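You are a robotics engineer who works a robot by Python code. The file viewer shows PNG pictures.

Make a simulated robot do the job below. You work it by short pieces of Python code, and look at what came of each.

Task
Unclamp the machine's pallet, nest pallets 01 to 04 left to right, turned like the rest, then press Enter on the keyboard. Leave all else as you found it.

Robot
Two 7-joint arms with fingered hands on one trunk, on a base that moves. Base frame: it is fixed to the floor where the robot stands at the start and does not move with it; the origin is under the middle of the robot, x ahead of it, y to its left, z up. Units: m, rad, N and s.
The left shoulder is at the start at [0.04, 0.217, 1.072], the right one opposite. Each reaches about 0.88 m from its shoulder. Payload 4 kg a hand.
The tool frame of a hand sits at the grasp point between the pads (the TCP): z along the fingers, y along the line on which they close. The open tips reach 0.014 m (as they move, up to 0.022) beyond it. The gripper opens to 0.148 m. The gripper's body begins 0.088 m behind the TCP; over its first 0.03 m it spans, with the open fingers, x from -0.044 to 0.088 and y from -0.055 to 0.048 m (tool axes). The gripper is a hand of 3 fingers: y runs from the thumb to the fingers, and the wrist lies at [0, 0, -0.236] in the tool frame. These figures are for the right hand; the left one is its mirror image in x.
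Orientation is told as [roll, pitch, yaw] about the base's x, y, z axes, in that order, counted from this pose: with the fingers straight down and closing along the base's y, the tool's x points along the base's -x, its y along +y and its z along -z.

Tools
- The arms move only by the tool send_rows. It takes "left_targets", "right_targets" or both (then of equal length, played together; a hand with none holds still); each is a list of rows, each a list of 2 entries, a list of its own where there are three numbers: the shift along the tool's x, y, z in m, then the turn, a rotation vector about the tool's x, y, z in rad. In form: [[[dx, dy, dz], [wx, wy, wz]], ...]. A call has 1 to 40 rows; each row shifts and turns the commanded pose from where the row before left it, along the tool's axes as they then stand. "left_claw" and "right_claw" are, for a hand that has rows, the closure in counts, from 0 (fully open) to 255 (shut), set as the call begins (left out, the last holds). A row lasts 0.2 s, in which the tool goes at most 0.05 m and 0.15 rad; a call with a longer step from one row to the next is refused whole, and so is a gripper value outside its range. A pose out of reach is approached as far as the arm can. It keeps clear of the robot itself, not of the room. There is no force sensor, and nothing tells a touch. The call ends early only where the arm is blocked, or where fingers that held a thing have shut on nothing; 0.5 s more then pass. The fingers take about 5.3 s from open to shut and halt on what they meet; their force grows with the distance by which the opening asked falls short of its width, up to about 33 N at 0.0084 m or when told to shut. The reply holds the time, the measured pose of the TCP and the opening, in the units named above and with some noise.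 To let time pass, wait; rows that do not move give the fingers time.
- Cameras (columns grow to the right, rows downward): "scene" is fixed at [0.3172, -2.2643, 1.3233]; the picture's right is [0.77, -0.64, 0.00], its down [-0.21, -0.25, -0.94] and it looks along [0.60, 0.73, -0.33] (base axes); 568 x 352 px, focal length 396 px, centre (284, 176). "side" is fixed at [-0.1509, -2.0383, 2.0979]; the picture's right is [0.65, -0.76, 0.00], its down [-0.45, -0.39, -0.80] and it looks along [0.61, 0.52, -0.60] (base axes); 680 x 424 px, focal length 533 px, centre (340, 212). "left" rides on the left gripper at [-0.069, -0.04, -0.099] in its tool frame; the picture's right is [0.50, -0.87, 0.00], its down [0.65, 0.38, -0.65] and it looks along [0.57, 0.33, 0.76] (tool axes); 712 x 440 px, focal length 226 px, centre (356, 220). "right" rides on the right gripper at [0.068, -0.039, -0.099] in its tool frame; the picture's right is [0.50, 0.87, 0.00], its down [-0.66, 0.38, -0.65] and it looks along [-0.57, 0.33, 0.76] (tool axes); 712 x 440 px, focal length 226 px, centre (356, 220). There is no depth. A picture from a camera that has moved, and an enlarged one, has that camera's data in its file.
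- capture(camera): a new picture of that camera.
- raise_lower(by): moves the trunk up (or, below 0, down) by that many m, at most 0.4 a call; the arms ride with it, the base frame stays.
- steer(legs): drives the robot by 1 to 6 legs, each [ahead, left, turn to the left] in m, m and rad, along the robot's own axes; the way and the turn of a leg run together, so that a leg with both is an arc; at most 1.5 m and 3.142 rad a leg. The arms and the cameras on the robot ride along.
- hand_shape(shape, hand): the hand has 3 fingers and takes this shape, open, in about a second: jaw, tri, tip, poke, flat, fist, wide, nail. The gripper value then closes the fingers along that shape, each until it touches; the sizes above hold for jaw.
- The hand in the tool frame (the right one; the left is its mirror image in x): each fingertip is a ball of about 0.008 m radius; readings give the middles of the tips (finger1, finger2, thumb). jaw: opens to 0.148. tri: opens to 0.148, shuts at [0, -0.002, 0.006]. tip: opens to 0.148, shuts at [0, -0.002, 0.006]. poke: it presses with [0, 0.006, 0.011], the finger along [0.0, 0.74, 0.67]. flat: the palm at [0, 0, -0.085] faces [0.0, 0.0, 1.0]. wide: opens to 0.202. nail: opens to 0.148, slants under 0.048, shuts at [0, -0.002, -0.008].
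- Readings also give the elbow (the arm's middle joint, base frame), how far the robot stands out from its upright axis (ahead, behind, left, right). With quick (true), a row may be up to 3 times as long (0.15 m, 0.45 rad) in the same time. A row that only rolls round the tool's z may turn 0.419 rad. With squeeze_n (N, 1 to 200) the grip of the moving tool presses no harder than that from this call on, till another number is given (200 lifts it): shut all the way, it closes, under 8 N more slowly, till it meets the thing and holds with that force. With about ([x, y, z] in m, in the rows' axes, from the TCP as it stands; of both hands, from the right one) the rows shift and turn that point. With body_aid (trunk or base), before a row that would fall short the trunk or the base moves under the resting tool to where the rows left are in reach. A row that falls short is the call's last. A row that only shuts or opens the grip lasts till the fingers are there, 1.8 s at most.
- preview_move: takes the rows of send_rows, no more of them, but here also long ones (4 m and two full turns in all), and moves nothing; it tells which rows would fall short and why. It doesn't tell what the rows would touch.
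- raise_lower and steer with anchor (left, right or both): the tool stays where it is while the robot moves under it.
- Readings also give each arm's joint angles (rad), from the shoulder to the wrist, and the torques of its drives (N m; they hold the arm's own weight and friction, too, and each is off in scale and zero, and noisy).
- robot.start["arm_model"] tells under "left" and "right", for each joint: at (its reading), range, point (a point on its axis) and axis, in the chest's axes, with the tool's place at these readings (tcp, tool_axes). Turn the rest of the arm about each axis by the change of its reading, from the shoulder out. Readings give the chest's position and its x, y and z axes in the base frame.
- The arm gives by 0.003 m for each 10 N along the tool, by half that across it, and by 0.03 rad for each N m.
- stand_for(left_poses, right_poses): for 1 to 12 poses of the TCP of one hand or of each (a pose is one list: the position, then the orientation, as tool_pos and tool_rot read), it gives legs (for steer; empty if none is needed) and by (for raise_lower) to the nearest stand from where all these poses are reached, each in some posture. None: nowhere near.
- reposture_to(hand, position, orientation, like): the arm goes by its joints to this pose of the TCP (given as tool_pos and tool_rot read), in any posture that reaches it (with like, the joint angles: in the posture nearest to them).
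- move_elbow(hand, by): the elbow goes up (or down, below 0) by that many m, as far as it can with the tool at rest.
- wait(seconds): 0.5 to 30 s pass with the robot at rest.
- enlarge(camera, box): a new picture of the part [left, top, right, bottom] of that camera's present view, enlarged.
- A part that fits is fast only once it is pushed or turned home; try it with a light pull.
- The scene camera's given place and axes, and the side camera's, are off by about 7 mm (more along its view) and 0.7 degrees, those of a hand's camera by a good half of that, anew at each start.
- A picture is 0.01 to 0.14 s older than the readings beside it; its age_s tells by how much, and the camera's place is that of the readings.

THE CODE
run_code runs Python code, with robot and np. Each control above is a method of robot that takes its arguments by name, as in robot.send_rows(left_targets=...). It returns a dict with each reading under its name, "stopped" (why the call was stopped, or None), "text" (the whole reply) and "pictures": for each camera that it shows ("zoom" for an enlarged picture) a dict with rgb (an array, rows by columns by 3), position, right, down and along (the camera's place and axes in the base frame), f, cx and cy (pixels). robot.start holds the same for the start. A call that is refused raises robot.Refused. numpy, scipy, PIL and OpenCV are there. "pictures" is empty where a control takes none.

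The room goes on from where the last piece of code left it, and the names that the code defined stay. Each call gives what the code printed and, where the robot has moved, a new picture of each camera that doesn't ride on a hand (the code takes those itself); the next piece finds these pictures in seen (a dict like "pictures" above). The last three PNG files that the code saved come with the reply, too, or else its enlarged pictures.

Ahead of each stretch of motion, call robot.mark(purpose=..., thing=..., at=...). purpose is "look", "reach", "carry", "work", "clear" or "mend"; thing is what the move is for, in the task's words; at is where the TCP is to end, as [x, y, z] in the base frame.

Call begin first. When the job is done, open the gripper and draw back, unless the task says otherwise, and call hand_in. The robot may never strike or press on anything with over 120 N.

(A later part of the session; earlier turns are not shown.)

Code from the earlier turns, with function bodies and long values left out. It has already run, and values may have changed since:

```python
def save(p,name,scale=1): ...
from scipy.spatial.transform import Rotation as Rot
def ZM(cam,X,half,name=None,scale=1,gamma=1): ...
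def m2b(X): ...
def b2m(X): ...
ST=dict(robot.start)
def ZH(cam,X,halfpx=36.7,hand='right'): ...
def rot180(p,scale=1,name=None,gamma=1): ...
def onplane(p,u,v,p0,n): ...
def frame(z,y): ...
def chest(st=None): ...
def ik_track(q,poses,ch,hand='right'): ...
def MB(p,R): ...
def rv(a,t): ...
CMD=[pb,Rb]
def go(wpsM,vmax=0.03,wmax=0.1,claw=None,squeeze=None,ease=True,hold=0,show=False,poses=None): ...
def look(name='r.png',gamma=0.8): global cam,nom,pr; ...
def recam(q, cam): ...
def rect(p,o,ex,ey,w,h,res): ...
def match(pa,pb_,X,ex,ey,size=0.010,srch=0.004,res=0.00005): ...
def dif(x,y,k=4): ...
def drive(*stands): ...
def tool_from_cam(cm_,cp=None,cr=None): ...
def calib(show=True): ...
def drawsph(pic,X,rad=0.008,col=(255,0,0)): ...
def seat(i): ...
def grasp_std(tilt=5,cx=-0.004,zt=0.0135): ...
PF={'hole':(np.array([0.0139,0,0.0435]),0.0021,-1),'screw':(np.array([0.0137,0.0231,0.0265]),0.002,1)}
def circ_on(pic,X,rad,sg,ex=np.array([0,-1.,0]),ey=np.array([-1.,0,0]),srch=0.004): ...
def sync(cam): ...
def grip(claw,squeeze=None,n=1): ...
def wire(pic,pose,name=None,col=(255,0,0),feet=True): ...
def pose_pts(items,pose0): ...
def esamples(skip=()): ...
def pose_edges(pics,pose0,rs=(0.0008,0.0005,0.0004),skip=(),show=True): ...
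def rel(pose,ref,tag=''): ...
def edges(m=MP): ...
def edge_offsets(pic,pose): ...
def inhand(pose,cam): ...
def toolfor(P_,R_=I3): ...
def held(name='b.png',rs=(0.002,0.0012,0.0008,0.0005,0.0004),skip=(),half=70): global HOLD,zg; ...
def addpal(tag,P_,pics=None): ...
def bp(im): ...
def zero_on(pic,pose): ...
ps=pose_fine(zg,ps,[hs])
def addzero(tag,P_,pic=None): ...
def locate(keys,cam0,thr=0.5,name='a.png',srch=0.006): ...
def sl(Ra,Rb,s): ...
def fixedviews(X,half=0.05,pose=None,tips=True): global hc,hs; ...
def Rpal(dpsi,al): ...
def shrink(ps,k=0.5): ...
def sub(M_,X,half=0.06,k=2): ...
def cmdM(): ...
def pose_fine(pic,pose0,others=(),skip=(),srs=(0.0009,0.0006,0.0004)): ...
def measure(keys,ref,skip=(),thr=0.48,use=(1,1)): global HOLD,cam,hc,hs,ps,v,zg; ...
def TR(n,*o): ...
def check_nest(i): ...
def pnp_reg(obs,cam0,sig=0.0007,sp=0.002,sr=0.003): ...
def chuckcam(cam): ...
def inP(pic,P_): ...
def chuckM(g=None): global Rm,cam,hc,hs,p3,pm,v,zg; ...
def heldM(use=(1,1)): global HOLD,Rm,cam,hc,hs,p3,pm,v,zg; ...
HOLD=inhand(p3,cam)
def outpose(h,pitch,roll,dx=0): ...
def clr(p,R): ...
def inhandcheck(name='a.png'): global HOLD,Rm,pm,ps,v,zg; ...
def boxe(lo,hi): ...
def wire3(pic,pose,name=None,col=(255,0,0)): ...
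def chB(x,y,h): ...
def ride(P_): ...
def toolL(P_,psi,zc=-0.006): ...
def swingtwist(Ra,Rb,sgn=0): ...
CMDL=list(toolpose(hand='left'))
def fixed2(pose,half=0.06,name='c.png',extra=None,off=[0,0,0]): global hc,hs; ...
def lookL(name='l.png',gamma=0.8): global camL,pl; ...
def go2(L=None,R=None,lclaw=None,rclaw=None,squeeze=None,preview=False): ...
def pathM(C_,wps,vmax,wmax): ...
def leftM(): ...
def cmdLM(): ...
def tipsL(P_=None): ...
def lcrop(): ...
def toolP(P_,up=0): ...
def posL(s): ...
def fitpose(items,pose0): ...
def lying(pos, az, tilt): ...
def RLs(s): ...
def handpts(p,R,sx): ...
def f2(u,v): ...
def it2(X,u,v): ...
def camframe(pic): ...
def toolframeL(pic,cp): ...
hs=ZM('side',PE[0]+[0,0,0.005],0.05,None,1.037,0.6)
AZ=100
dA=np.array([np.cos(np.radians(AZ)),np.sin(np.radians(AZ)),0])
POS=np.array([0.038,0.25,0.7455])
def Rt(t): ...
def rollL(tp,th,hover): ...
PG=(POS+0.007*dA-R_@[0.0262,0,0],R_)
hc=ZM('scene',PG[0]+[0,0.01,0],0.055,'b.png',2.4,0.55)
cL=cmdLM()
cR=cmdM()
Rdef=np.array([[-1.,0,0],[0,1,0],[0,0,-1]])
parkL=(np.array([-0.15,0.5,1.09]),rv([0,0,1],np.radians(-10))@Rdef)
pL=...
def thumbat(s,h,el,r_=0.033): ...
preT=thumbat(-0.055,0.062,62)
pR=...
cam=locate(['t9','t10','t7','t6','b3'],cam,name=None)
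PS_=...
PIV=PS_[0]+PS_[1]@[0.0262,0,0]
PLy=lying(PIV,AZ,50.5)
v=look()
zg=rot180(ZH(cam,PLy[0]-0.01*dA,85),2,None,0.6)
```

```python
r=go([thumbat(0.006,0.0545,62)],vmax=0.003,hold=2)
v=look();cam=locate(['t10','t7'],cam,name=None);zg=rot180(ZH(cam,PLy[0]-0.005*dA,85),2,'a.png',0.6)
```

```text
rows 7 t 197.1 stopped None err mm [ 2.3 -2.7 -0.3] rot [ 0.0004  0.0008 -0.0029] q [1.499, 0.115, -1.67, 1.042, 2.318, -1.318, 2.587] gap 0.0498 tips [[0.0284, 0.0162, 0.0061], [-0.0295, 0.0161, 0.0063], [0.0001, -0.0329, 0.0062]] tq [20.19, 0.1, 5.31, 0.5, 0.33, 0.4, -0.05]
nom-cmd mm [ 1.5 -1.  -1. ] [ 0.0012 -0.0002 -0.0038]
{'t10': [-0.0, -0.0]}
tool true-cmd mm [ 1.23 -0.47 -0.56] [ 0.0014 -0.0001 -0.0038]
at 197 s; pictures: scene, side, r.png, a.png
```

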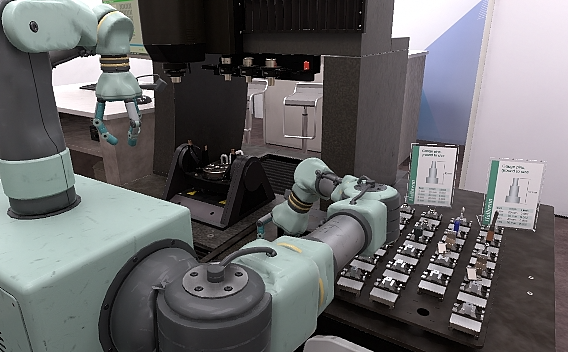

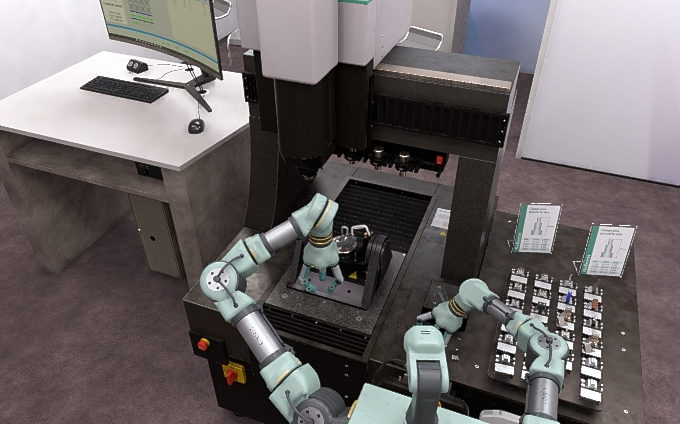

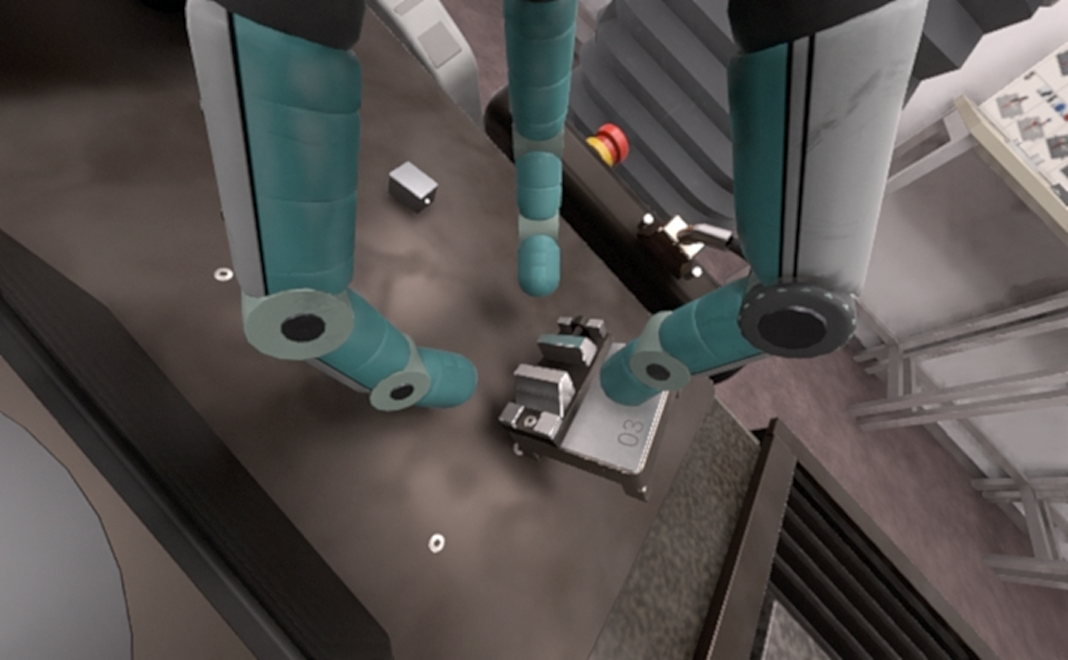

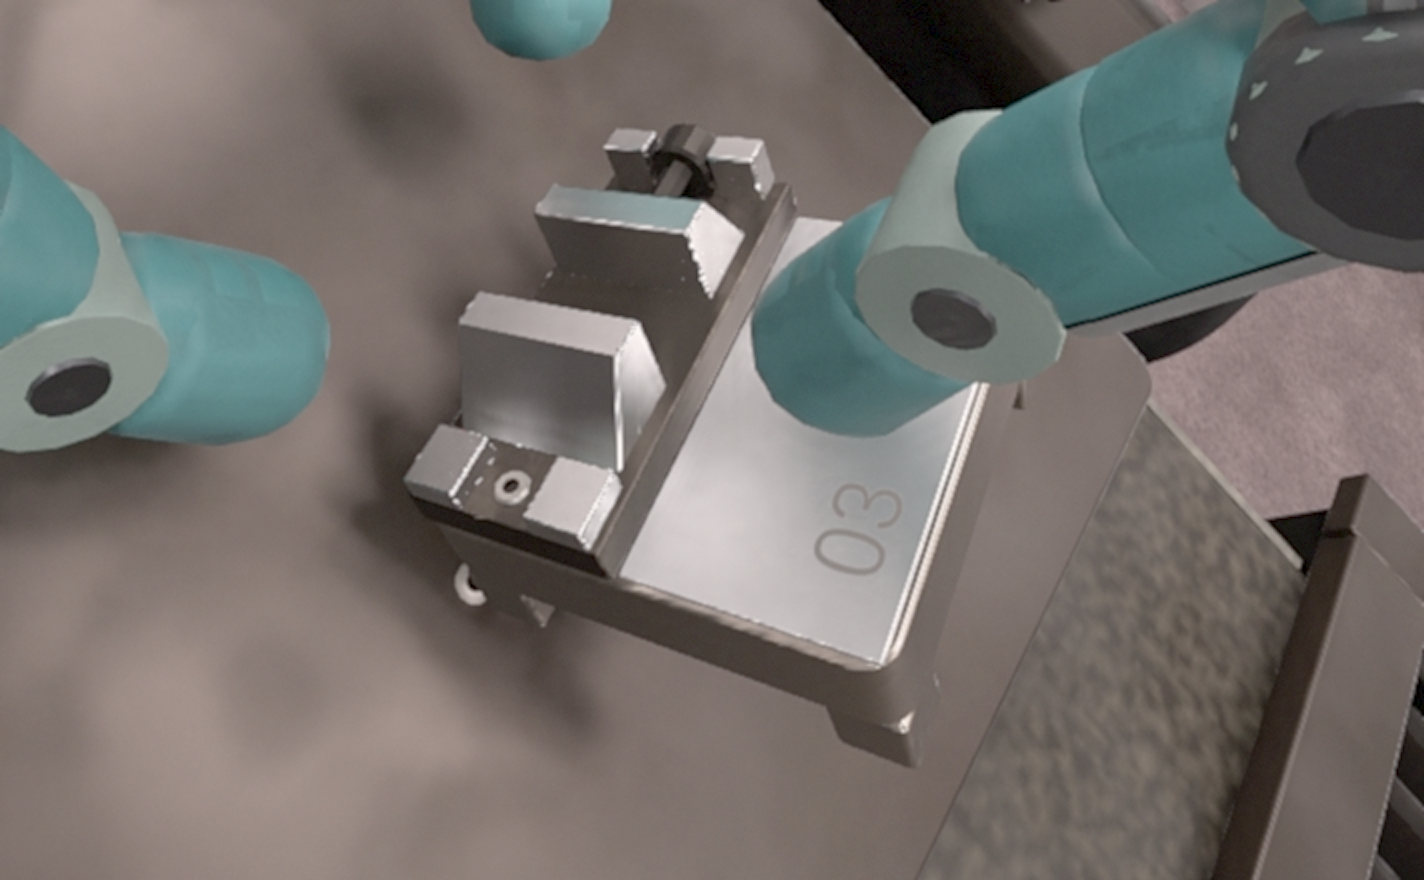

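```python
PLy=fitpose([(zg,(-19.7,16.4,20.8),(851,553)),(zg,(13.7,23.1,26.5),(511,485)),(zg,(1.2,26.5,20.8),(618,579)),(zg,(-25.7,25.7,20.8),(884,664)),(zg,(6.8,-25.2,32.6),(735,152)),(zg,(21.2,-25.2,32.6),(631,141)),(zg,(-26.2,26.2,0),(914,768))],PLy)
print(set(t for _,_,t in edges()))
PFall=dict(PF);PF={'screw':PFall['screw']}
NB=('b_','blk','hole')
print(PLy,np.degrees(np.arccos(PLy[1][2,2])),'tip z',(PLy[0]+PLy[1]@[0.005,0,-0.0257])[2],'feet z',(PLy[0]+PLy[1]@[0.0262,0.026,0])[2],(PLy[0]+PLy[1]@[0.0262,-0.026,0])[2])
wire3(zg,PLy,'a.png')
pm,Rm=tool_from_cam(cam);vv=recam(v,cam)
for nm,u_,v_ in (('distal',657,372),('knuckle',791,327)): print(nm,Rm.T@(onplane(vv,u_,v_,pm+Rm@[0.0105,0,0],Rm[:,0])-pm)*1000)
def fingerpts(r_):
    inc=np.radians(28-(r_-31)*0.33);u=np.array([np.sin(inc),0,-np.cos(inc)]);w=np.array([np.cos(inc),0,np.sin(inc)]);l=np.array([0,1.,0]);C=np.array([r_,0,6.])+1.2*w;P=[]
    t=np.linspace(0,2*np.pi,24,endpoint=False)
    for s in np.arange(-4.5,10,1.5): P+=list(C+s*u+9.4*(np.cos(t)[:,None]*w+np.sin(t)[:,None]*l))
    for b in np.linspace(-10.5,10.5,9): P+=list(C+17*u+1.5*w+b*l+7.7*(np.cos(t)[:,None]*w+np.sin(t)[:,None]*u))
    for s in np.arange(24,50,2): P+=list(C+s*u+1.0*w+(8.5*np.cos(t)[:,None]*w+10*np.sin(t)[:,None]*l))
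    return np.array(P)
NBOX=[([-26.5,-26.5,9],[26.5,26.5,20.8]),([1.2,-27.2,20.8],[26.6,27.2,26.3]),([6.9,-6,26.3],[21,6,43.5]),([3.5,-13,26.3],[24.3,13,37.2]),([3.4,-27.3,26.3],[24.6,-23,32.6]),([10.5,-28.2,26],[17.3,-23,34]),([2.5,19.5,26.3],[25.3,26.7,29.3])]
def sdist(P): 
    d=[]
    for lo,hi in NBOX:
        q=np.maximum(np.array(lo)-P,P-np.array(hi));d.append(np.linalg.norm(np.maximum(q,0),axis=1)+np.minimum(q.max(1),0))
    return np.min(d)
def plategrip(xf,zf,tilt,roll=0):
    R=rv([1,0,0],np.radians(roll))@frame([np.tan(np.radians(tilt)),0,-1],[1,0,0]);return (np.array([xf,0,zf])-R@[0,19.7,6])/1000,R
for xf,zf,tilt,roll in [(14,22,8,0),(5,21,8,0),(5,21,10,3),(3,20,10,0),(0,17,5,0),(0,17,5,3),(-3,17,5,0),(-3,17,5,3),(-6,17,5,0),(-6,17,5,3),(5,23,14,3),(8,23,12,3)]:
    p_,R_=plategrip(xf,zf,tilt,roll);o=[]
    for r_ in (37.5,41.5):
        F=fingerpts(r_)
        for az,dy in ((30,79.8),(150,-79.7)):
            o.append(round(sdist(p_*1000+(F@rv([0,0,1],np.radians(az)).T)@R_.T-[0,dy,0]),1))
    print(xf,zf,tilt,roll,'thumb z',round(zf-(xf+33)*np.tan(np.radians(tilt)),1),o)
```

```text
res [-0.  0.  4.  2. -0. -0. -0. -2. -1. -1.  1. -1. -1.  2.]
{'sr_b18', 'j_l', 'sl_f3', 'sr_i', 'sl_i', 'b_l', 'sl_b18', 'top_f', 'b_b', 'sr_f18', 'b_f', 'sl_f18', 'sr_f3', 'top_r', 'sr_o', 'sr_b3', 'junc', 'sl_o', 'top_l', 'b_r', 'sl_b3'}
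(array([0.032 , 0.2778, 0.7639]), array([[ 0.1347,  0.9817,  0.1347],
       [-0.6458,  0.1901, -0.7394],
       [-0.7515,  0.0126,  0.6596]])) 48.72927241002868 tip z 0.7431868439271448 feet z 0.744534730458185 0.7438798915855903
distal [ 10.5    -40.0822 -16.5126]
knuckle [ 10.5    -57.2437 -44.2936]
14 22 8 0 thumb z 15.4 [np.float64(-0.4), np.float64(2.2), np.float64(-1.9), np.float64(0.5)]
5 21 8 0 thumb z 15.7 [np.float64(1.5), np.float64(2.0), np.float64(-0.8), np.float64(-0.3)]
5 21 10 3 thumb z 14.3 [np.float64(2.5), np.float64(1.0), np.float64(0.6), np.float64(-0.7)]
3 20 10 0 thumb z 13.7 [np.float64(2.0), np.float64(2.6), np.float64(-0.4), np.float64(0.3)]
0 17 5 0 thumb z 14.1 [np.float64(2.5), np.float64(2.6), np.float64(-0.5), np.float64(0.1)]
0 17 5 3 thumb z 14.1 [np.float64(3.3), np.float64(1.6), np.float64(0.3), np.float64(-1.0)]
-3 17 5 0 thumb z 14.4 [np.float64(2.8), np.float64(4.0), np.float64(0.5), np.float64(1.1)]
-3 17 5 3 thumb z 14.4 [np.float64(4.8), np.float64(2.8), np.float64(1.5), np.float64(0.3)]
-6 17 5 0 thumb z 14.6 [np.float64(3.8), np.float64(4.9), np.float64(2.0), np.float64(2.5)]
-6 17 5 3 thumb z 14.6 [np.float64(6.2), np.float64(2.8), np.float64(2.9), np.float64(1.2)]
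5 23 14 3 thumb z 13.5 [np.float64(3.5), np.float64(2.0), np.float64(1.6), np.float64(0.1)]
8 23 12 3 thumb z 14.3 [np.float64(2.3), np.float64(1.2), np.float64(0.9), np.float64(-0.6)]
at 197 s; pictures: a.png
```

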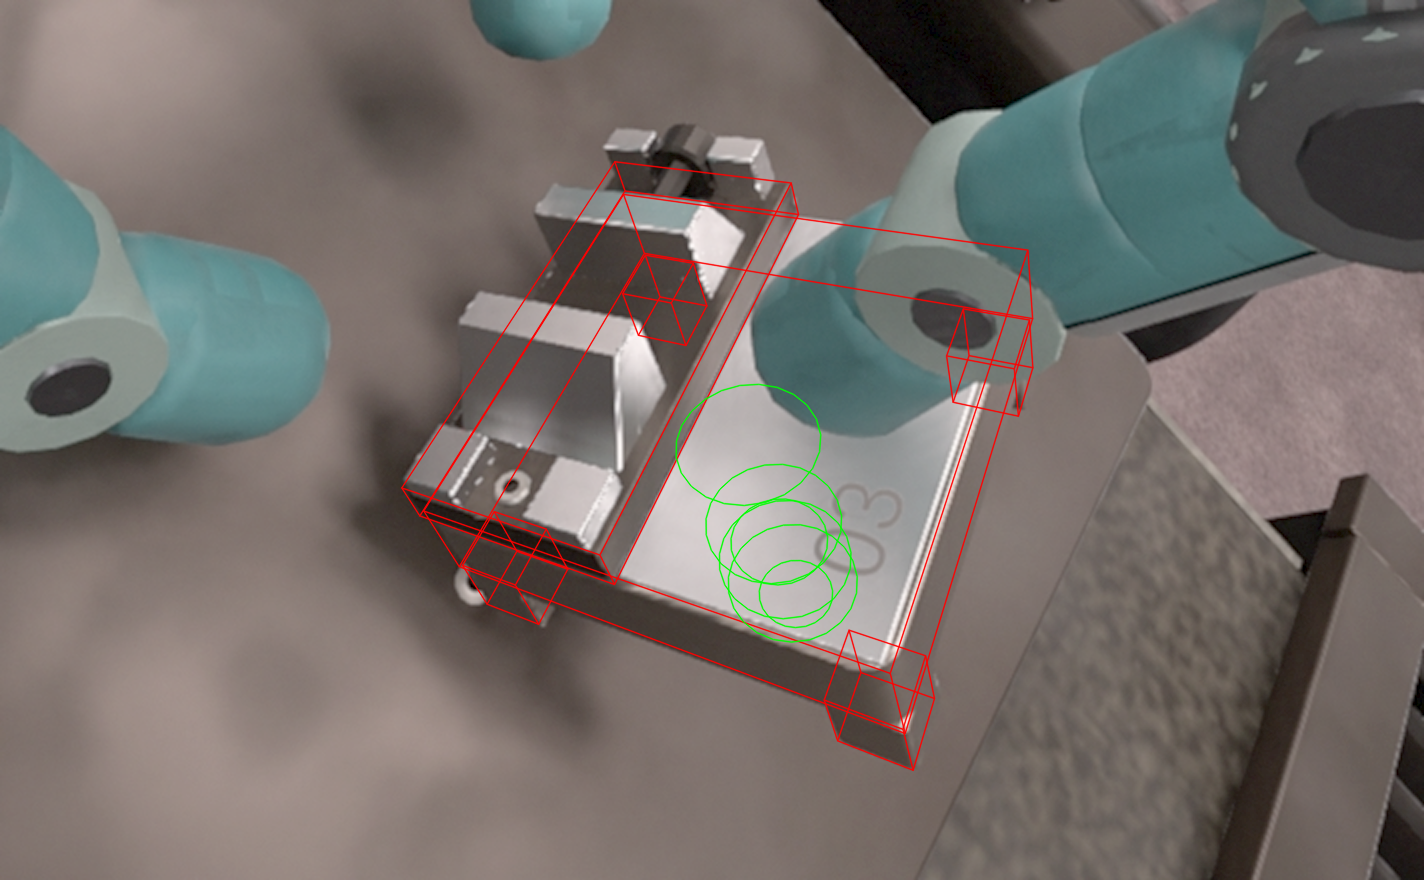

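```python
def level(P_):
    # lying pose forced to rest on the table
    az=np.degrees(np.arctan2(-P_[1][0,1],P_[1][1,1]))+180;piv=P_[0]+P_[1]@[0.0262,0,0];piv[2]=0.7455;return lying(piv,az,50.3)
g3v,G3=plategrip(2,15.4,3.3)
def toolG(P_,up=0): return P_[0]+P_[1]@(g3v+[0,0,up]),P_[1]@G3
sync(cam)
robot.mark(purpose='reach',thing='pallet 03',at=m2b(toolG(PLy)[0]).tolist())
c0_=cmdM();pg=toolG(PLy,0.028)
r=go([(c0_[0]+0.012*PLy[1][:,2]-0.008*PLy[1][:,0],sl(c0_[1],pg[1],0.3)),pg],vmax=0.007,wmax=0.05,claw=124)
SKB=('b_','hole')
def palM(g,keys=None,name='a.png',fx=(0,0),skip=None):
    global cam,v,zg,ps,pm,Rm,hs,hc
    v=look(None)
    if keys: cam=locate(keys,cam,name=None)
    pm,Rm=tool_from_cam(cam)
    if g is None: g=(pm+Rm@HOLD[0],Rm@HOLD[1])
    zg=rot180(ZH(cam,g[0]+g[1]@[0,0,0.018],80),2,None,0.6);oth=[]
    if fx[0]: hs=ZM('side',g[0]+[0,0,0.008],0.045,None,1.3,0.7);oth.append(hs)
    if fx[1]: hc=ZM('scene',g[0]+[0,0,0.008],0.045,None,1.3*424/352,0.7);oth.append(hc)
    ps=pose_fine(zg,g,oth,SKB if skip is None else skip,srs=(0.0012,0.0008,0.0005,0.0004));wire(zg,ps,name)
palM(PLy)
H=inhand(ps,cam);print('TCP in pallet - plan',(-H[1].T@H[0]-g3v)*1000,np.degrees(Rot.from_matrix(H[1].T@G3.T).as_rotvec()));print(ps[0]-PLy[0],np.degrees(np.arccos(ps[1][2,2])))
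```

```text
rows 9 t 199.2 stopped None err mm [-0.9 -2.2  0.4] rot [-0.0098 -0.0047  0.0073] q [1.384, 0.18, -1.496, 1.059, 2.403, -1.239, 2.384] gap 0.0753 tips [[0.0395, 0.024, 0.0061], [-0.0401, 0.0229, 0.0061], [0.0, -0.0461, 0.0067]] tq [20.81, -1.05, 5.72, 0.71, 0.59, 0.28, -0.09]
nom-cmd mm [-1.4 -0.7  1.2] [-0.0062 -0.0062  0.0071]
fine [('zero', [-0.0, -0.0]), ('screw', [-0.02, 0.05])]
TCP in pallet - plan [-0.3684 -1.1624 27.7667] [ 0.3613 -2.0579  0.9266]
[-0.0007  0.0002  0.0021] 50.37175687142354
at 199 s; pictures: scene, side, a.png
```

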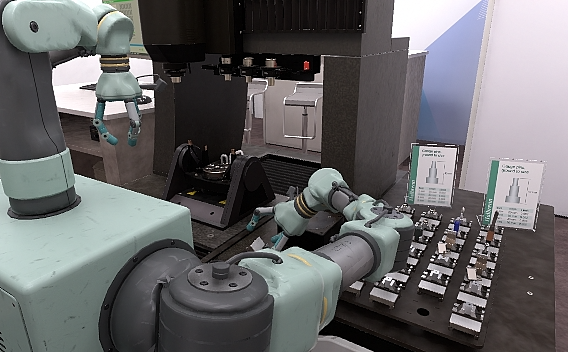

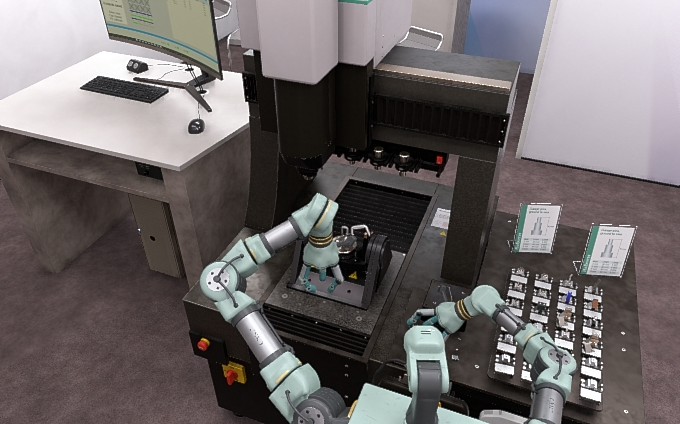

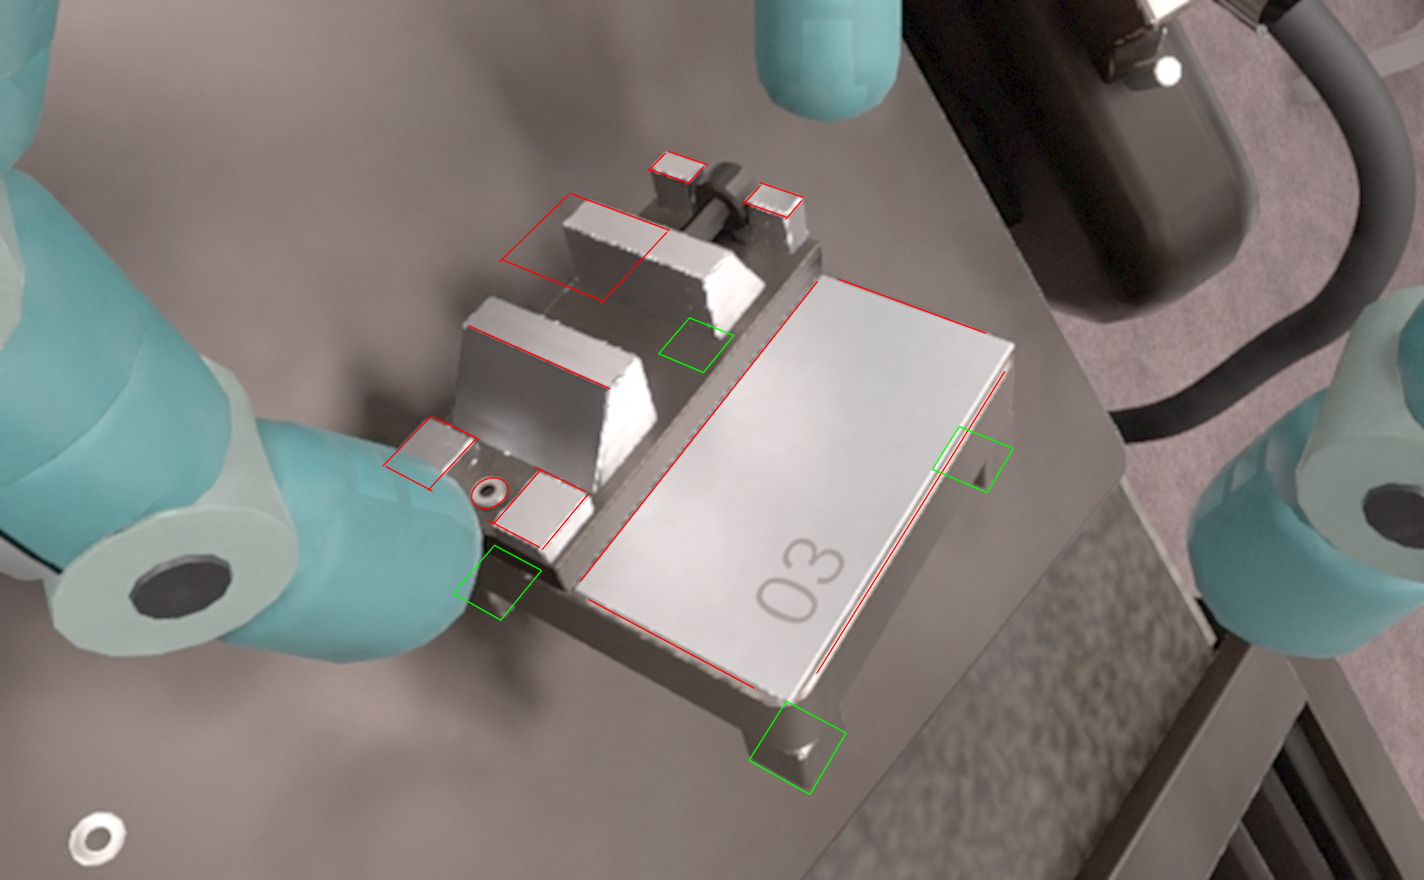

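```python
sync(cam);PLy=ps
r=go([toolG(PLy,0.02),toolG(PLy)],vmax=0.007,wmax=0.05,squeeze=30)
palM(PLy,name='b.png')
H=inhand(ps,cam);e_=(-H[1].T@H[0]-g3v);print('TCP in pallet - plan',e_*1000,np.degrees(Rot.from_matrix(H[1].T@G3.T).as_rotvec()))
if np.linalg.norm(e_)<0.003:
    sync(cam);PLy=ps
    r=go(None,claw=255,squeeze=30,poses=[tuple(MB(toolG(PLy)[0],cmdM()[1]))]*12)
    palM(PLy);HOLD=inhand(ps,cam)
    print('moved',PLy[1].T@(ps[0]-PLy[0])*1000,'tips in pallet',(((pm+np.array(ST['right_fingertips'])@Rm.T)-ps[0])@ps[1]*1000).round(1).tolist())
```

```text
rows 6 t 200.8 stopped None err mm [-0.3 -1.7 -1.8] rot [ 0.0001  0.0029 -0.0041] q [1.335, 0.131, -1.48, 1.0, 2.4, -1.213, 2.347] gap 0.0753 tips [[0.0395, 0.024, 0.0061], [-0.0401, 0.0229, 0.0061], [0.0, -0.0461, 0.0067]] tq [20.04, -1.13, 4.87, 1.6, 0.47, 0.48, 0.04]
nom-cmd mm [-0.4  0.3  0.2] [ 0.0008  0.     -0.0021]
fine [('zero', [0.0, -0.0]), ('screw', [-0.02, -0.0])]
TCP in pallet - plan [ 0.0255 -0.8073 -1.1803] [ 0.0581 -0.3561 -0.1374]
rows 12 t 203.7 stopped None err mm [-0.7  0.5  2.2] rot [ 0.0076  0.0024 -0.001 ] q [1.339, 0.129, -1.475, 0.997, 2.407, -1.216, 2.346] gap 0.0373 tips [[0.0318, 0.0121, 0.0045], [-0.0312, 0.0124, 0.0042], [0.0, -0.008, 0.0016]] tq [16.83, 0.48, 2.4, 0.17, -0.52, -0.52, 0.05]
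nom-cmd mm [-0.6  2.6  2.3] [ 0.007  -0.0003 -0.0027]
fine []
moved [-3.5802  1.7873  2.8313] tips in pallet [[-5.5, 30.9, 11.8], [-8.0, -32.0, 14.3], [-27.2, 0.0, 12.9]]
at 204 s; pictures: scene, side, b.png, a.png
```

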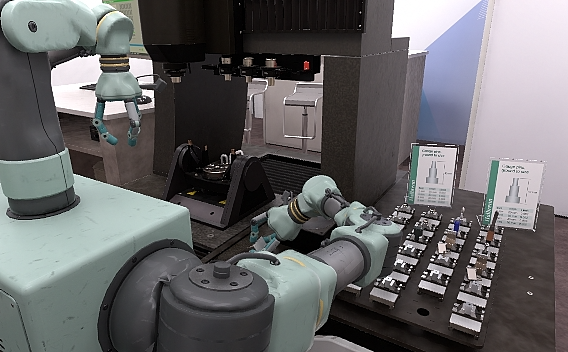

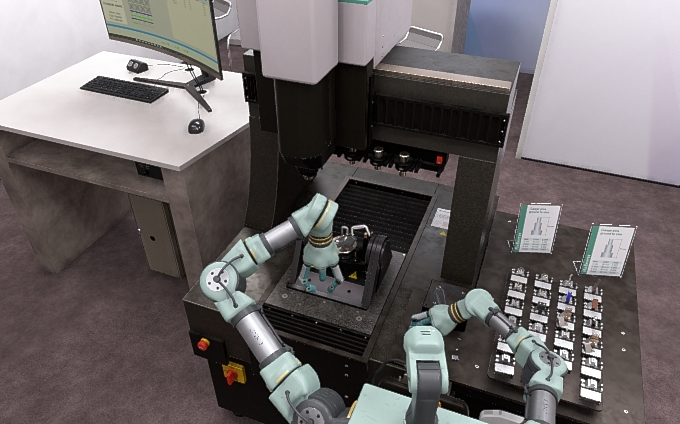

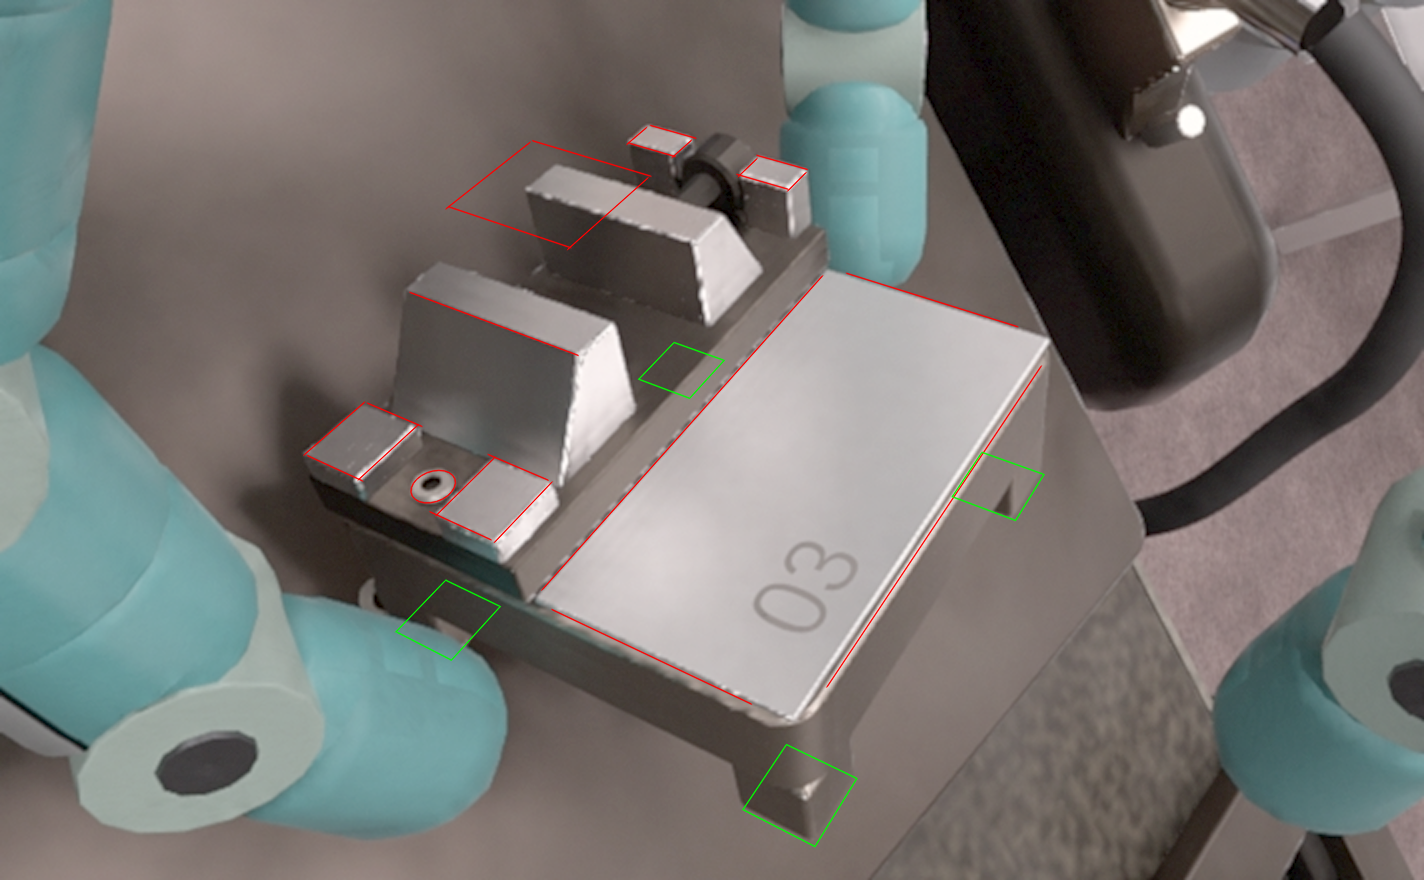

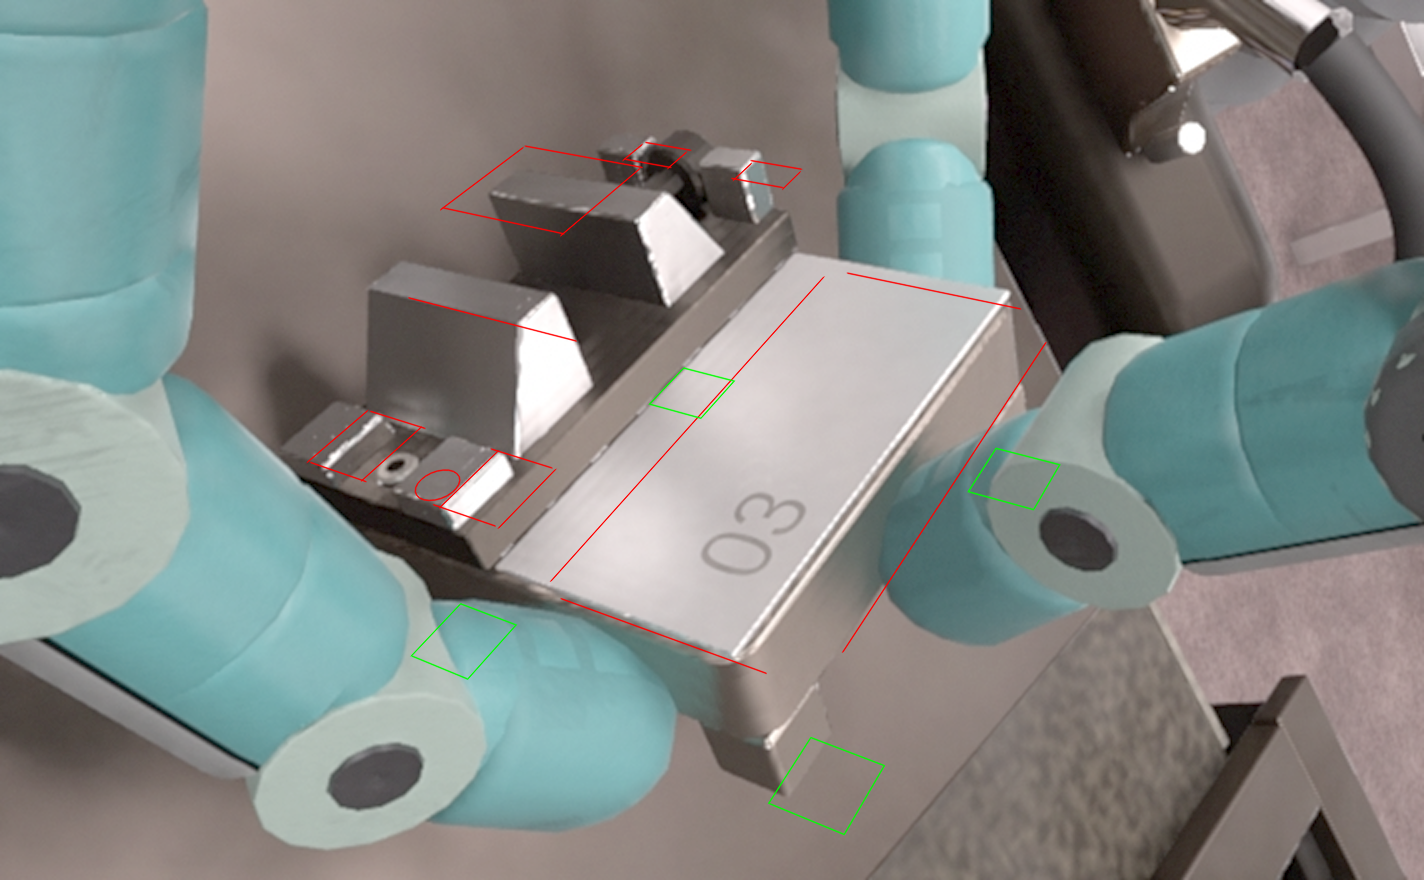

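```python
g=fitpose([(zg,(-19.7,16.4,20.8),(737,552)),(zg,(13.7,23.1,26.5),(396,467)),(zg,(1.2,26.5,20.8),(495,569)),(zg,(1.2,-26.5,20.8),(797,252)),(zg,(-25.7,25.7,20.8),(735,655)),(zg,(-25.9,-25.9,20.8),(1009,292)),(zg,(6.8,-25.2,32.6),(728,161)),(zg,(-26.2,26.2,0),(787,796))],PLy)
ps=pose_fine(zg,g,(),SKB);HOLD=inhand(ps,cam)
def tipsP(): return (((pm+np.array(ST['right_fingertips'])@Rm.T)-ps[0])@ps[1]*1000).round(1).tolist()
print('moved',PLy[1].T@(ps[0]-PLy[0])*1000,np.degrees(Rot.from_matrix(PLy[1].T@ps[1]).as_rotvec()),tipsP())
w_=wire3(zg,ps)
for t_ in ST['right_fingertips']: drawsph(w_,pm+Rm@t_,0.008,(255,255,0))
save(w_,'a.png')
hc=ZM('scene',ps[0]+[0,-0.01,0.015],0.05,'c.png',2.4,0.55)
```

```text
res [ 1.  2.  3.  0. -3. -0.  0. -1. -1. -4. -1.  2. -1. -2.  2.  1.]
fine [('zero', [0.0, -0.0])]
moved [0.5259 0.7137 2.9464] [ 0.2742  8.6794 -0.171 ] [[-11.7, 31.3, 11.6], [-11.5, -31.7, 12.0], [-32.0, -0.6, 10.3]]
at 204 s; pictures: a.png, c.png
```

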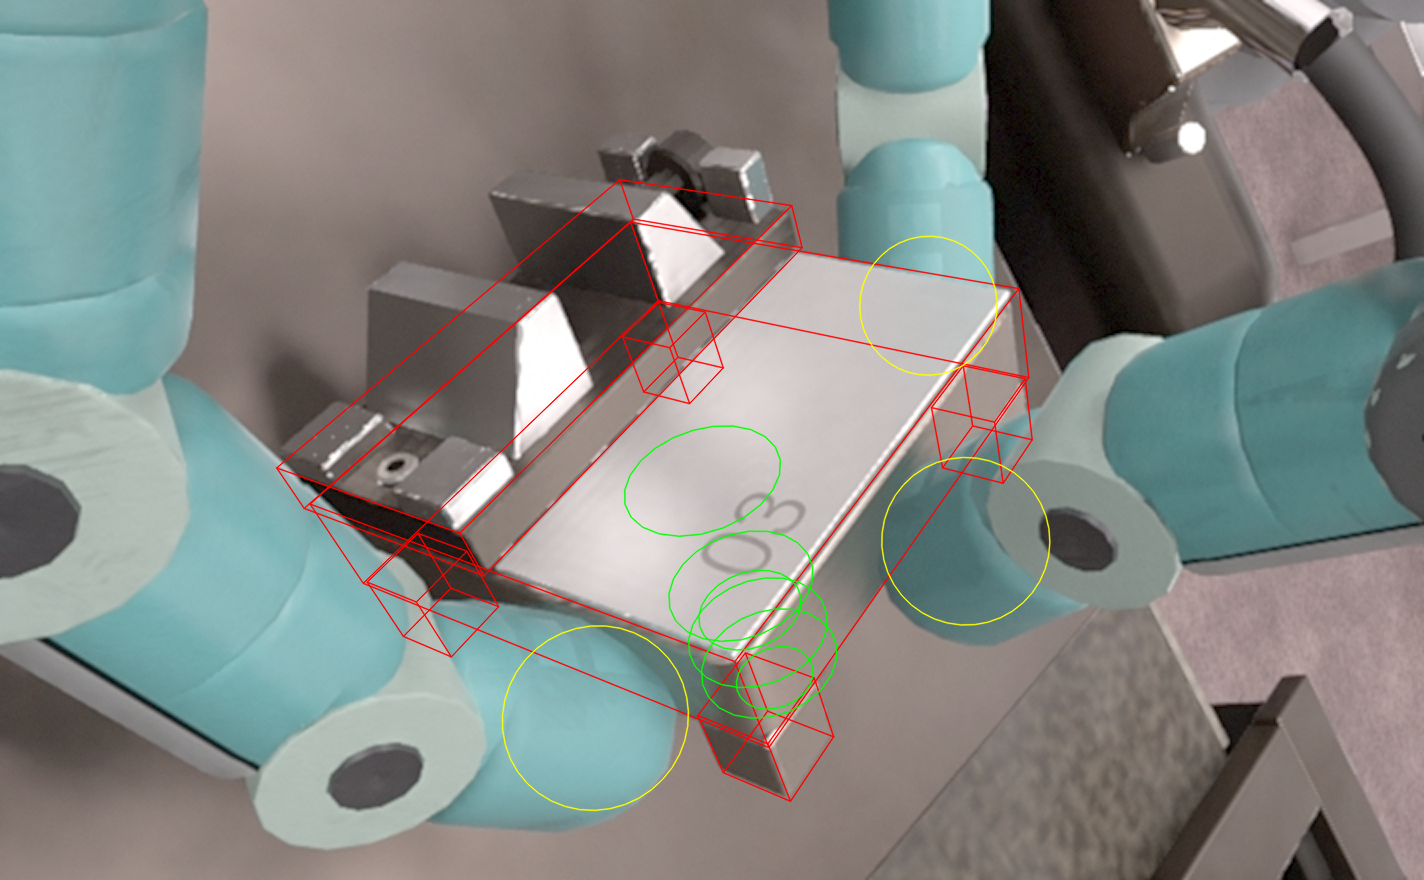

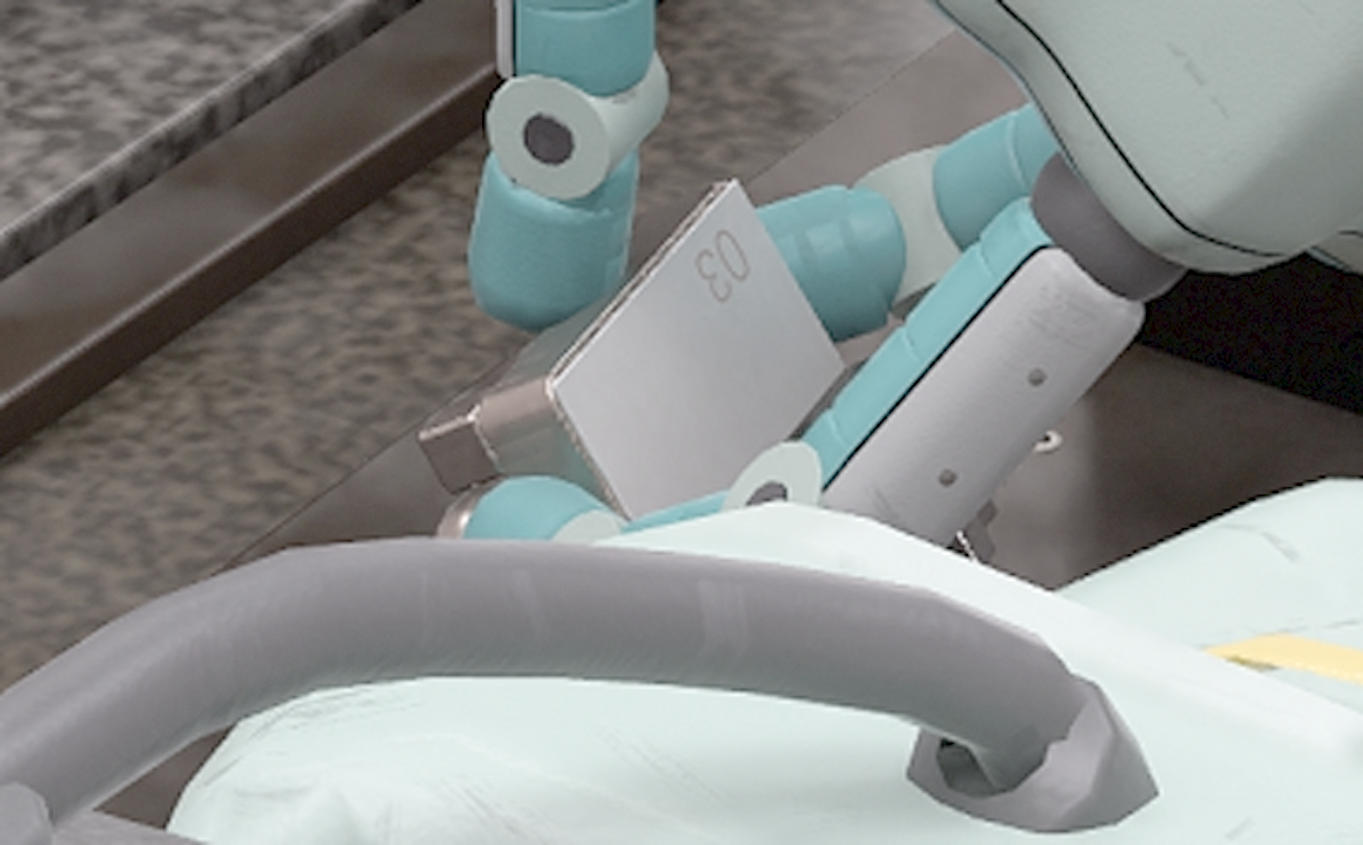

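```python
piv=ps[0]+ps[1]@[0.0262,0,0];Rr=rv(ps[1][:,1],np.radians(-8.5));c0_=cmdM()
robot.mark(purpose='mend',thing='grip on pallet 03',at=m2b(c0_[0]).tolist())
r=go([(piv+Rr@(c0_[0]-piv)+[0,0,0.0012],Rr@c0_[1])],vmax=0.003,wmax=0.04)
r=grip(124,8)
palM(PLy)
print('moved',PLy[1].T@(ps[0]-PLy[0])*1000,np.degrees(Rot.from_matrix(PLy[1].T@ps[1]).as_rotvec()),tipsP())
```

```text
rows 6 t 205.4 stopped None err mm [-1.2  0.4 -0.2] rot [0.0099 0.0024 0.0033] q [1.41, 0.075, -1.557, 0.986, 2.353, -1.248, 2.464] gap 0.036 tips [[0.0324, 0.0123, 0.0055], [-0.0312, 0.0124, 0.0042], [0.0, -0.008, 0.0016]] tq [18.42, 0.15, 3.45, 0.17, -0.31, -0.25, 0.1]
rows 1 t 207.0 stopped None err mm [-0.8 -1.3 -1.4] rot [0.0062 0.0057 0.0033] q [1.408, 0.075, -1.56, 0.986, 2.351, -1.248, 2.466] gap 0.0764 tips [[0.0403, 0.0228, 0.0062], [-0.0413, 0.0232, 0.0057], [-0.0002, -0.0461, 0.0065]] tq [20.68, -0.63, 5.39, 0.74, 0.47, 0.38, 0.02]
nom-cmd mm [ 0.2 -0.4 -0.6] [0.0052 0.0042 0.001 ]
fine []
moved [-1.6552  1.5826  1.893 ] [ 0.8252 -1.5154  1.1083] [[5.5, 39.0, 10.4], [3.8, -42.5, 12.3], [-63.2, -0.0, -1.6]]
at 207 s; pictures: scene, side, a.png
```

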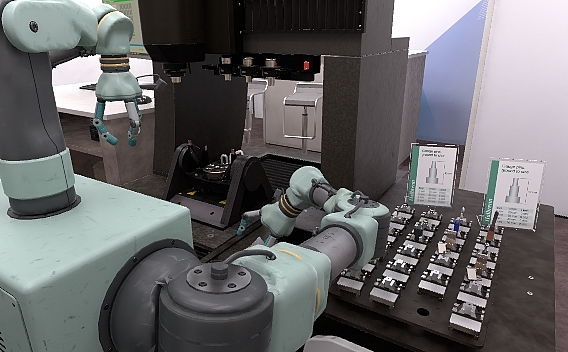

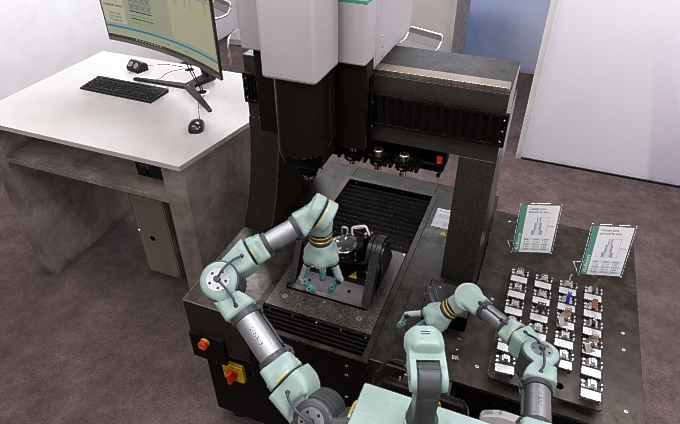

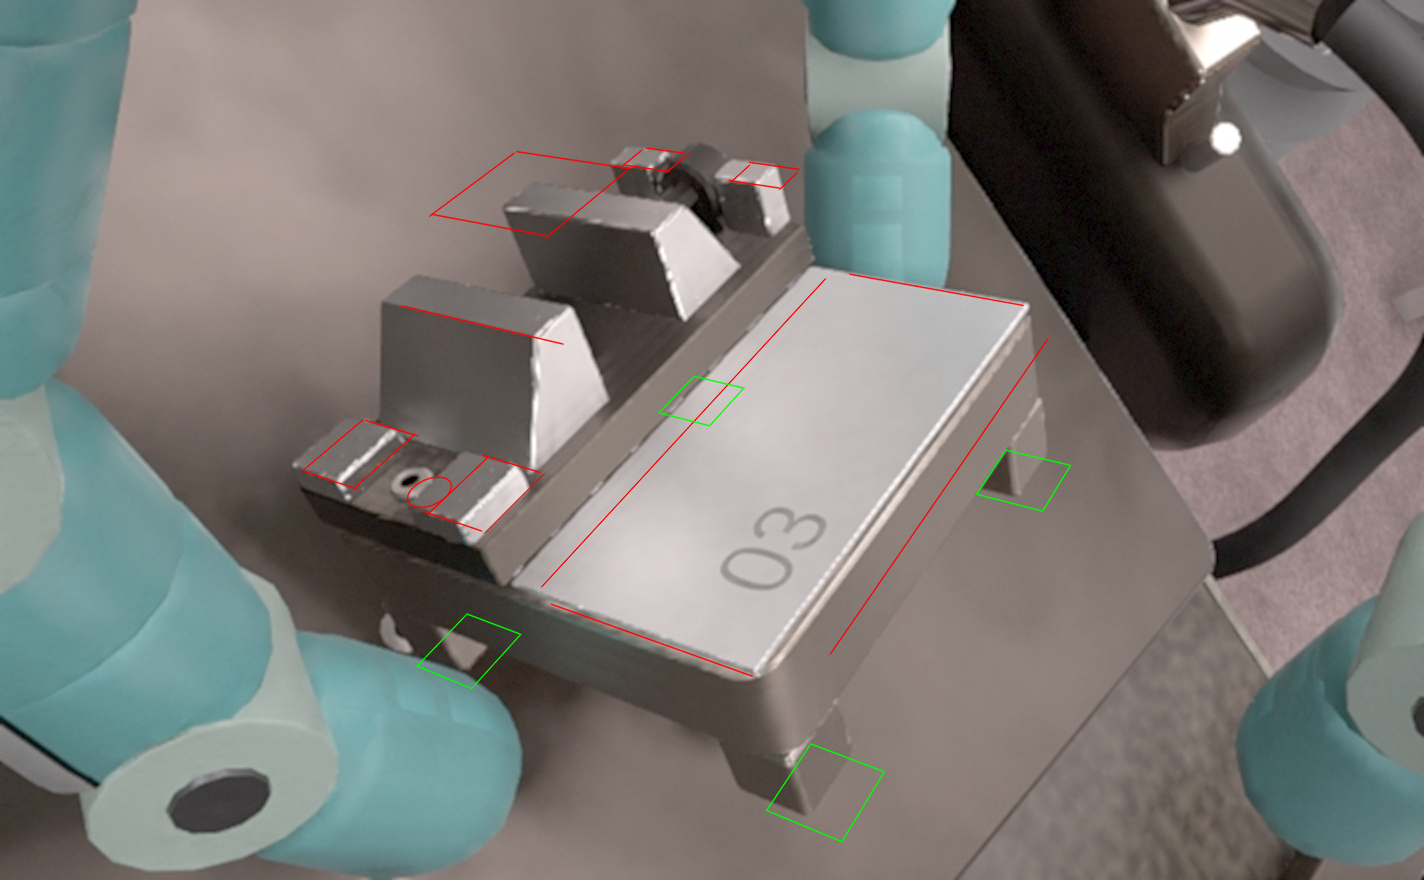

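```python
g=fitpose([(zg,(-19.7,16.4,20.8),(756,569)),(zg,(13.7,23.1,26.5),(411,482)),(zg,(1.2,26.5,20.8),(508,587)),(zg,(1.2,-26.5,20.8),(812,266)),(zg,(-25.7,25.7,20.8),(756,675)),(zg,(-25.9,-25.9,20.8),(1030,305)),(zg,(6.8,-25.2,32.6),(743,172)),(zg,(-26.2,26.2,0),(806,815))],PLy)
ps=pose_fine(zg,g,(),SKB);print('moved',PLy[1].T@(ps[0]-PLy[0])*1000,np.degrees(Rot.from_matrix(PLy[1].T@ps[1]).as_rotvec()),tipsP(),np.degrees(np.arccos(ps[1][2,2])));PLy=ps
# distal joint of finger 1 from two views (hand camera + earlier scene picture give lateral offset); here: radial/axial place for lateral 10.5 and 8.5
d1=np.array([0.866,0.5,0]);l1_=np.array([0.5,-0.866,0])
for lat in (0.0105,0.0085):
    X=Rm.T@(onplane(zg,219,800,pm+Rm@l1_*lat,Rm@l1_)-pm);print(lat,X@d1*1000,X[2]*1000)
def fingerpts(r_):
    l=np.array([0,1.,0]);C=np.array([r_,0,6.]);P=[];t=np.linspace(0,2*np.pi,24,endpoint=False)
    def uw(d): d=np.radians(d);return np.array([np.sin(d),0,-np.cos(d)]),np.array([np.cos(d),0,np.sin(d)])
    u,w=uw(22-(r_-33)*0.3)
    for s in np.arange(-5,14,1.5): P+=list(C+0.8*w+s*u+9.4*(np.cos(t)[:,None]*w+np.sin(t)[:,None]*l))
    J=C+21*u
    for b in np.linspace(-10,10,9): P+=list(J+b*l+7.7*(np.cos(t)[:,None]*w+np.sin(t)[:,None]*u))
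    u,w=uw(31.5-(r_-33)*0.3)
    for s in np.arange(6,32,2): P+=list(J+s*u+(8*np.cos(t)[:,None]*w+10*np.sin(t)[:,None]*l))
    for b in np.linspace(-10.5,10.5,9): P+=list(J+32.5*u+b*l+9.5*(np.cos(t)[:,None]*w+np.sin(t)[:,None]*u))
    return np.array(P)
def trigrip(f1,f2,th):
    f1,f2,th=map(np.array,(f1,f2,th));n=np.cross(f1-th,f2-th);n=n*-np.sign(n[2]);R=frame(n,(f1+f2)/2-th);c_=(f1+f2+th)/3
    return (c_-6*R[:,2])/1000,R,[round(np.linalg.norm(x-c_),1) for x in (f1,f2,th)]
for nm,pts in [('c15 L',([30.6,30.6,22.5],[13.6,-32.5,19.5],[-32.5,13.6,15])),('c15 L hi',([30.6,30.6,23.5],[13.6,-32.5,21.5],[-32.5,13.6,15])),('c15 R',([13.6,32.5,21.5],[30.6,-30.6,23],[-32.5,-13.6,15])),('c',([29,32,22.5],[29,-32,22.5],[-26.5,0,15.5]))]:
    p_,R_,rs=trigrip(*pts);print(nm,rs,'tilt',np.degrees(np.arccos(-R_[2,2])).round(1))
    for r_ in (37.7,41.5,44):
        F=fingerpts(r_);o=[];o2=[]
        for az in (30,150,270):
            P_=p_*1000+(F@rv([0,0,1],np.radians(az)).T)@R_.T
            o.append(round(min(sdist(P_-[dx,dy,0]) for dx,dy in ((0,79.8),(0,-79.7),(80,0),(80,80),(80,-80))),1));o2.append(round(((26.2-P_[:,0])*0.769+P_[:,2]*0.639).min(),1))
        print('   ',r_,'nest',[float(x) for x in o],'table',[float(x) for x in o2])
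```

```text
res [ 1.  2.  1.  1. -1. -1.  1. -2. -1. -5. -2.  2. -0. -1.  2.  3.]
fine [('zero', [0.0, 0.0])]
moved [1.376  0.4704 1.3701] [ 0.0471  0.1576 -0.1792] [[1.3, 40.1, 11.6], [1.4, -41.5, 12.4], [-66.2, -0.3, -2.9]] 50.932442443655724
0.0105 59.052155797230064 -15.80655724614442
0.0085 59.66257367201655 -13.108844539600755
c15 L [np.float64(37.9), np.float64(37.7), np.float64(37.9)] tilt 6.6
    37.7 nest [9.2, 6.2, 30.7] table [0.1, 11.2, 46.5]
    41.5 nest [8.9, 2.9, 30.4] table [-1.7, 10.5, 49.0]
    44 nest [8.9, 0.6, 30.3] table [-2.9, 10.0, 50.6]
c15 L hi [np.float64(37.9), np.float64(37.7), np.float64(38.0)] tilt 7.8
    37.7 nest [9.1, 6.7, 30.7] table [0.7, 12.6, 46.5]
    41.5 nest [8.8, 3.4, 30.5] table [-1.1, 12.0, 48.9]
    44 nest [8.7, 1.3, 30.4] table [-2.3, 11.5, 50.5]
c15 R [np.float64(37.7), np.float64(37.9), np.float64(38.0)] tilt 7.4
    37.7 nest [5.2, 10.5, 30.6] table [12.6, 0.3, 46.5]
    41.5 nest [1.7, 9.6, 30.4] table [12.0, -1.5, 48.9]
    44 nest [-0.5, 8.8, 30.3] table [11.6, -2.7, 50.5]
c [np.float64(37.0), np.float64(37.0), np.float64(37.3)] tilt 7.2
    37.7 nest [5.3, 8.0, 43.8] table [1.0, 1.0, 42.8]
    41.5 nest [3.9, 5.9, 43.9] table [-0.2, -0.2, 45.3]
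    44 nest [3.4, 4.4, 44.1] table [-1.1, -1.1, 46.9]
at 207 s; pictures: none, as the robot has not moved
```

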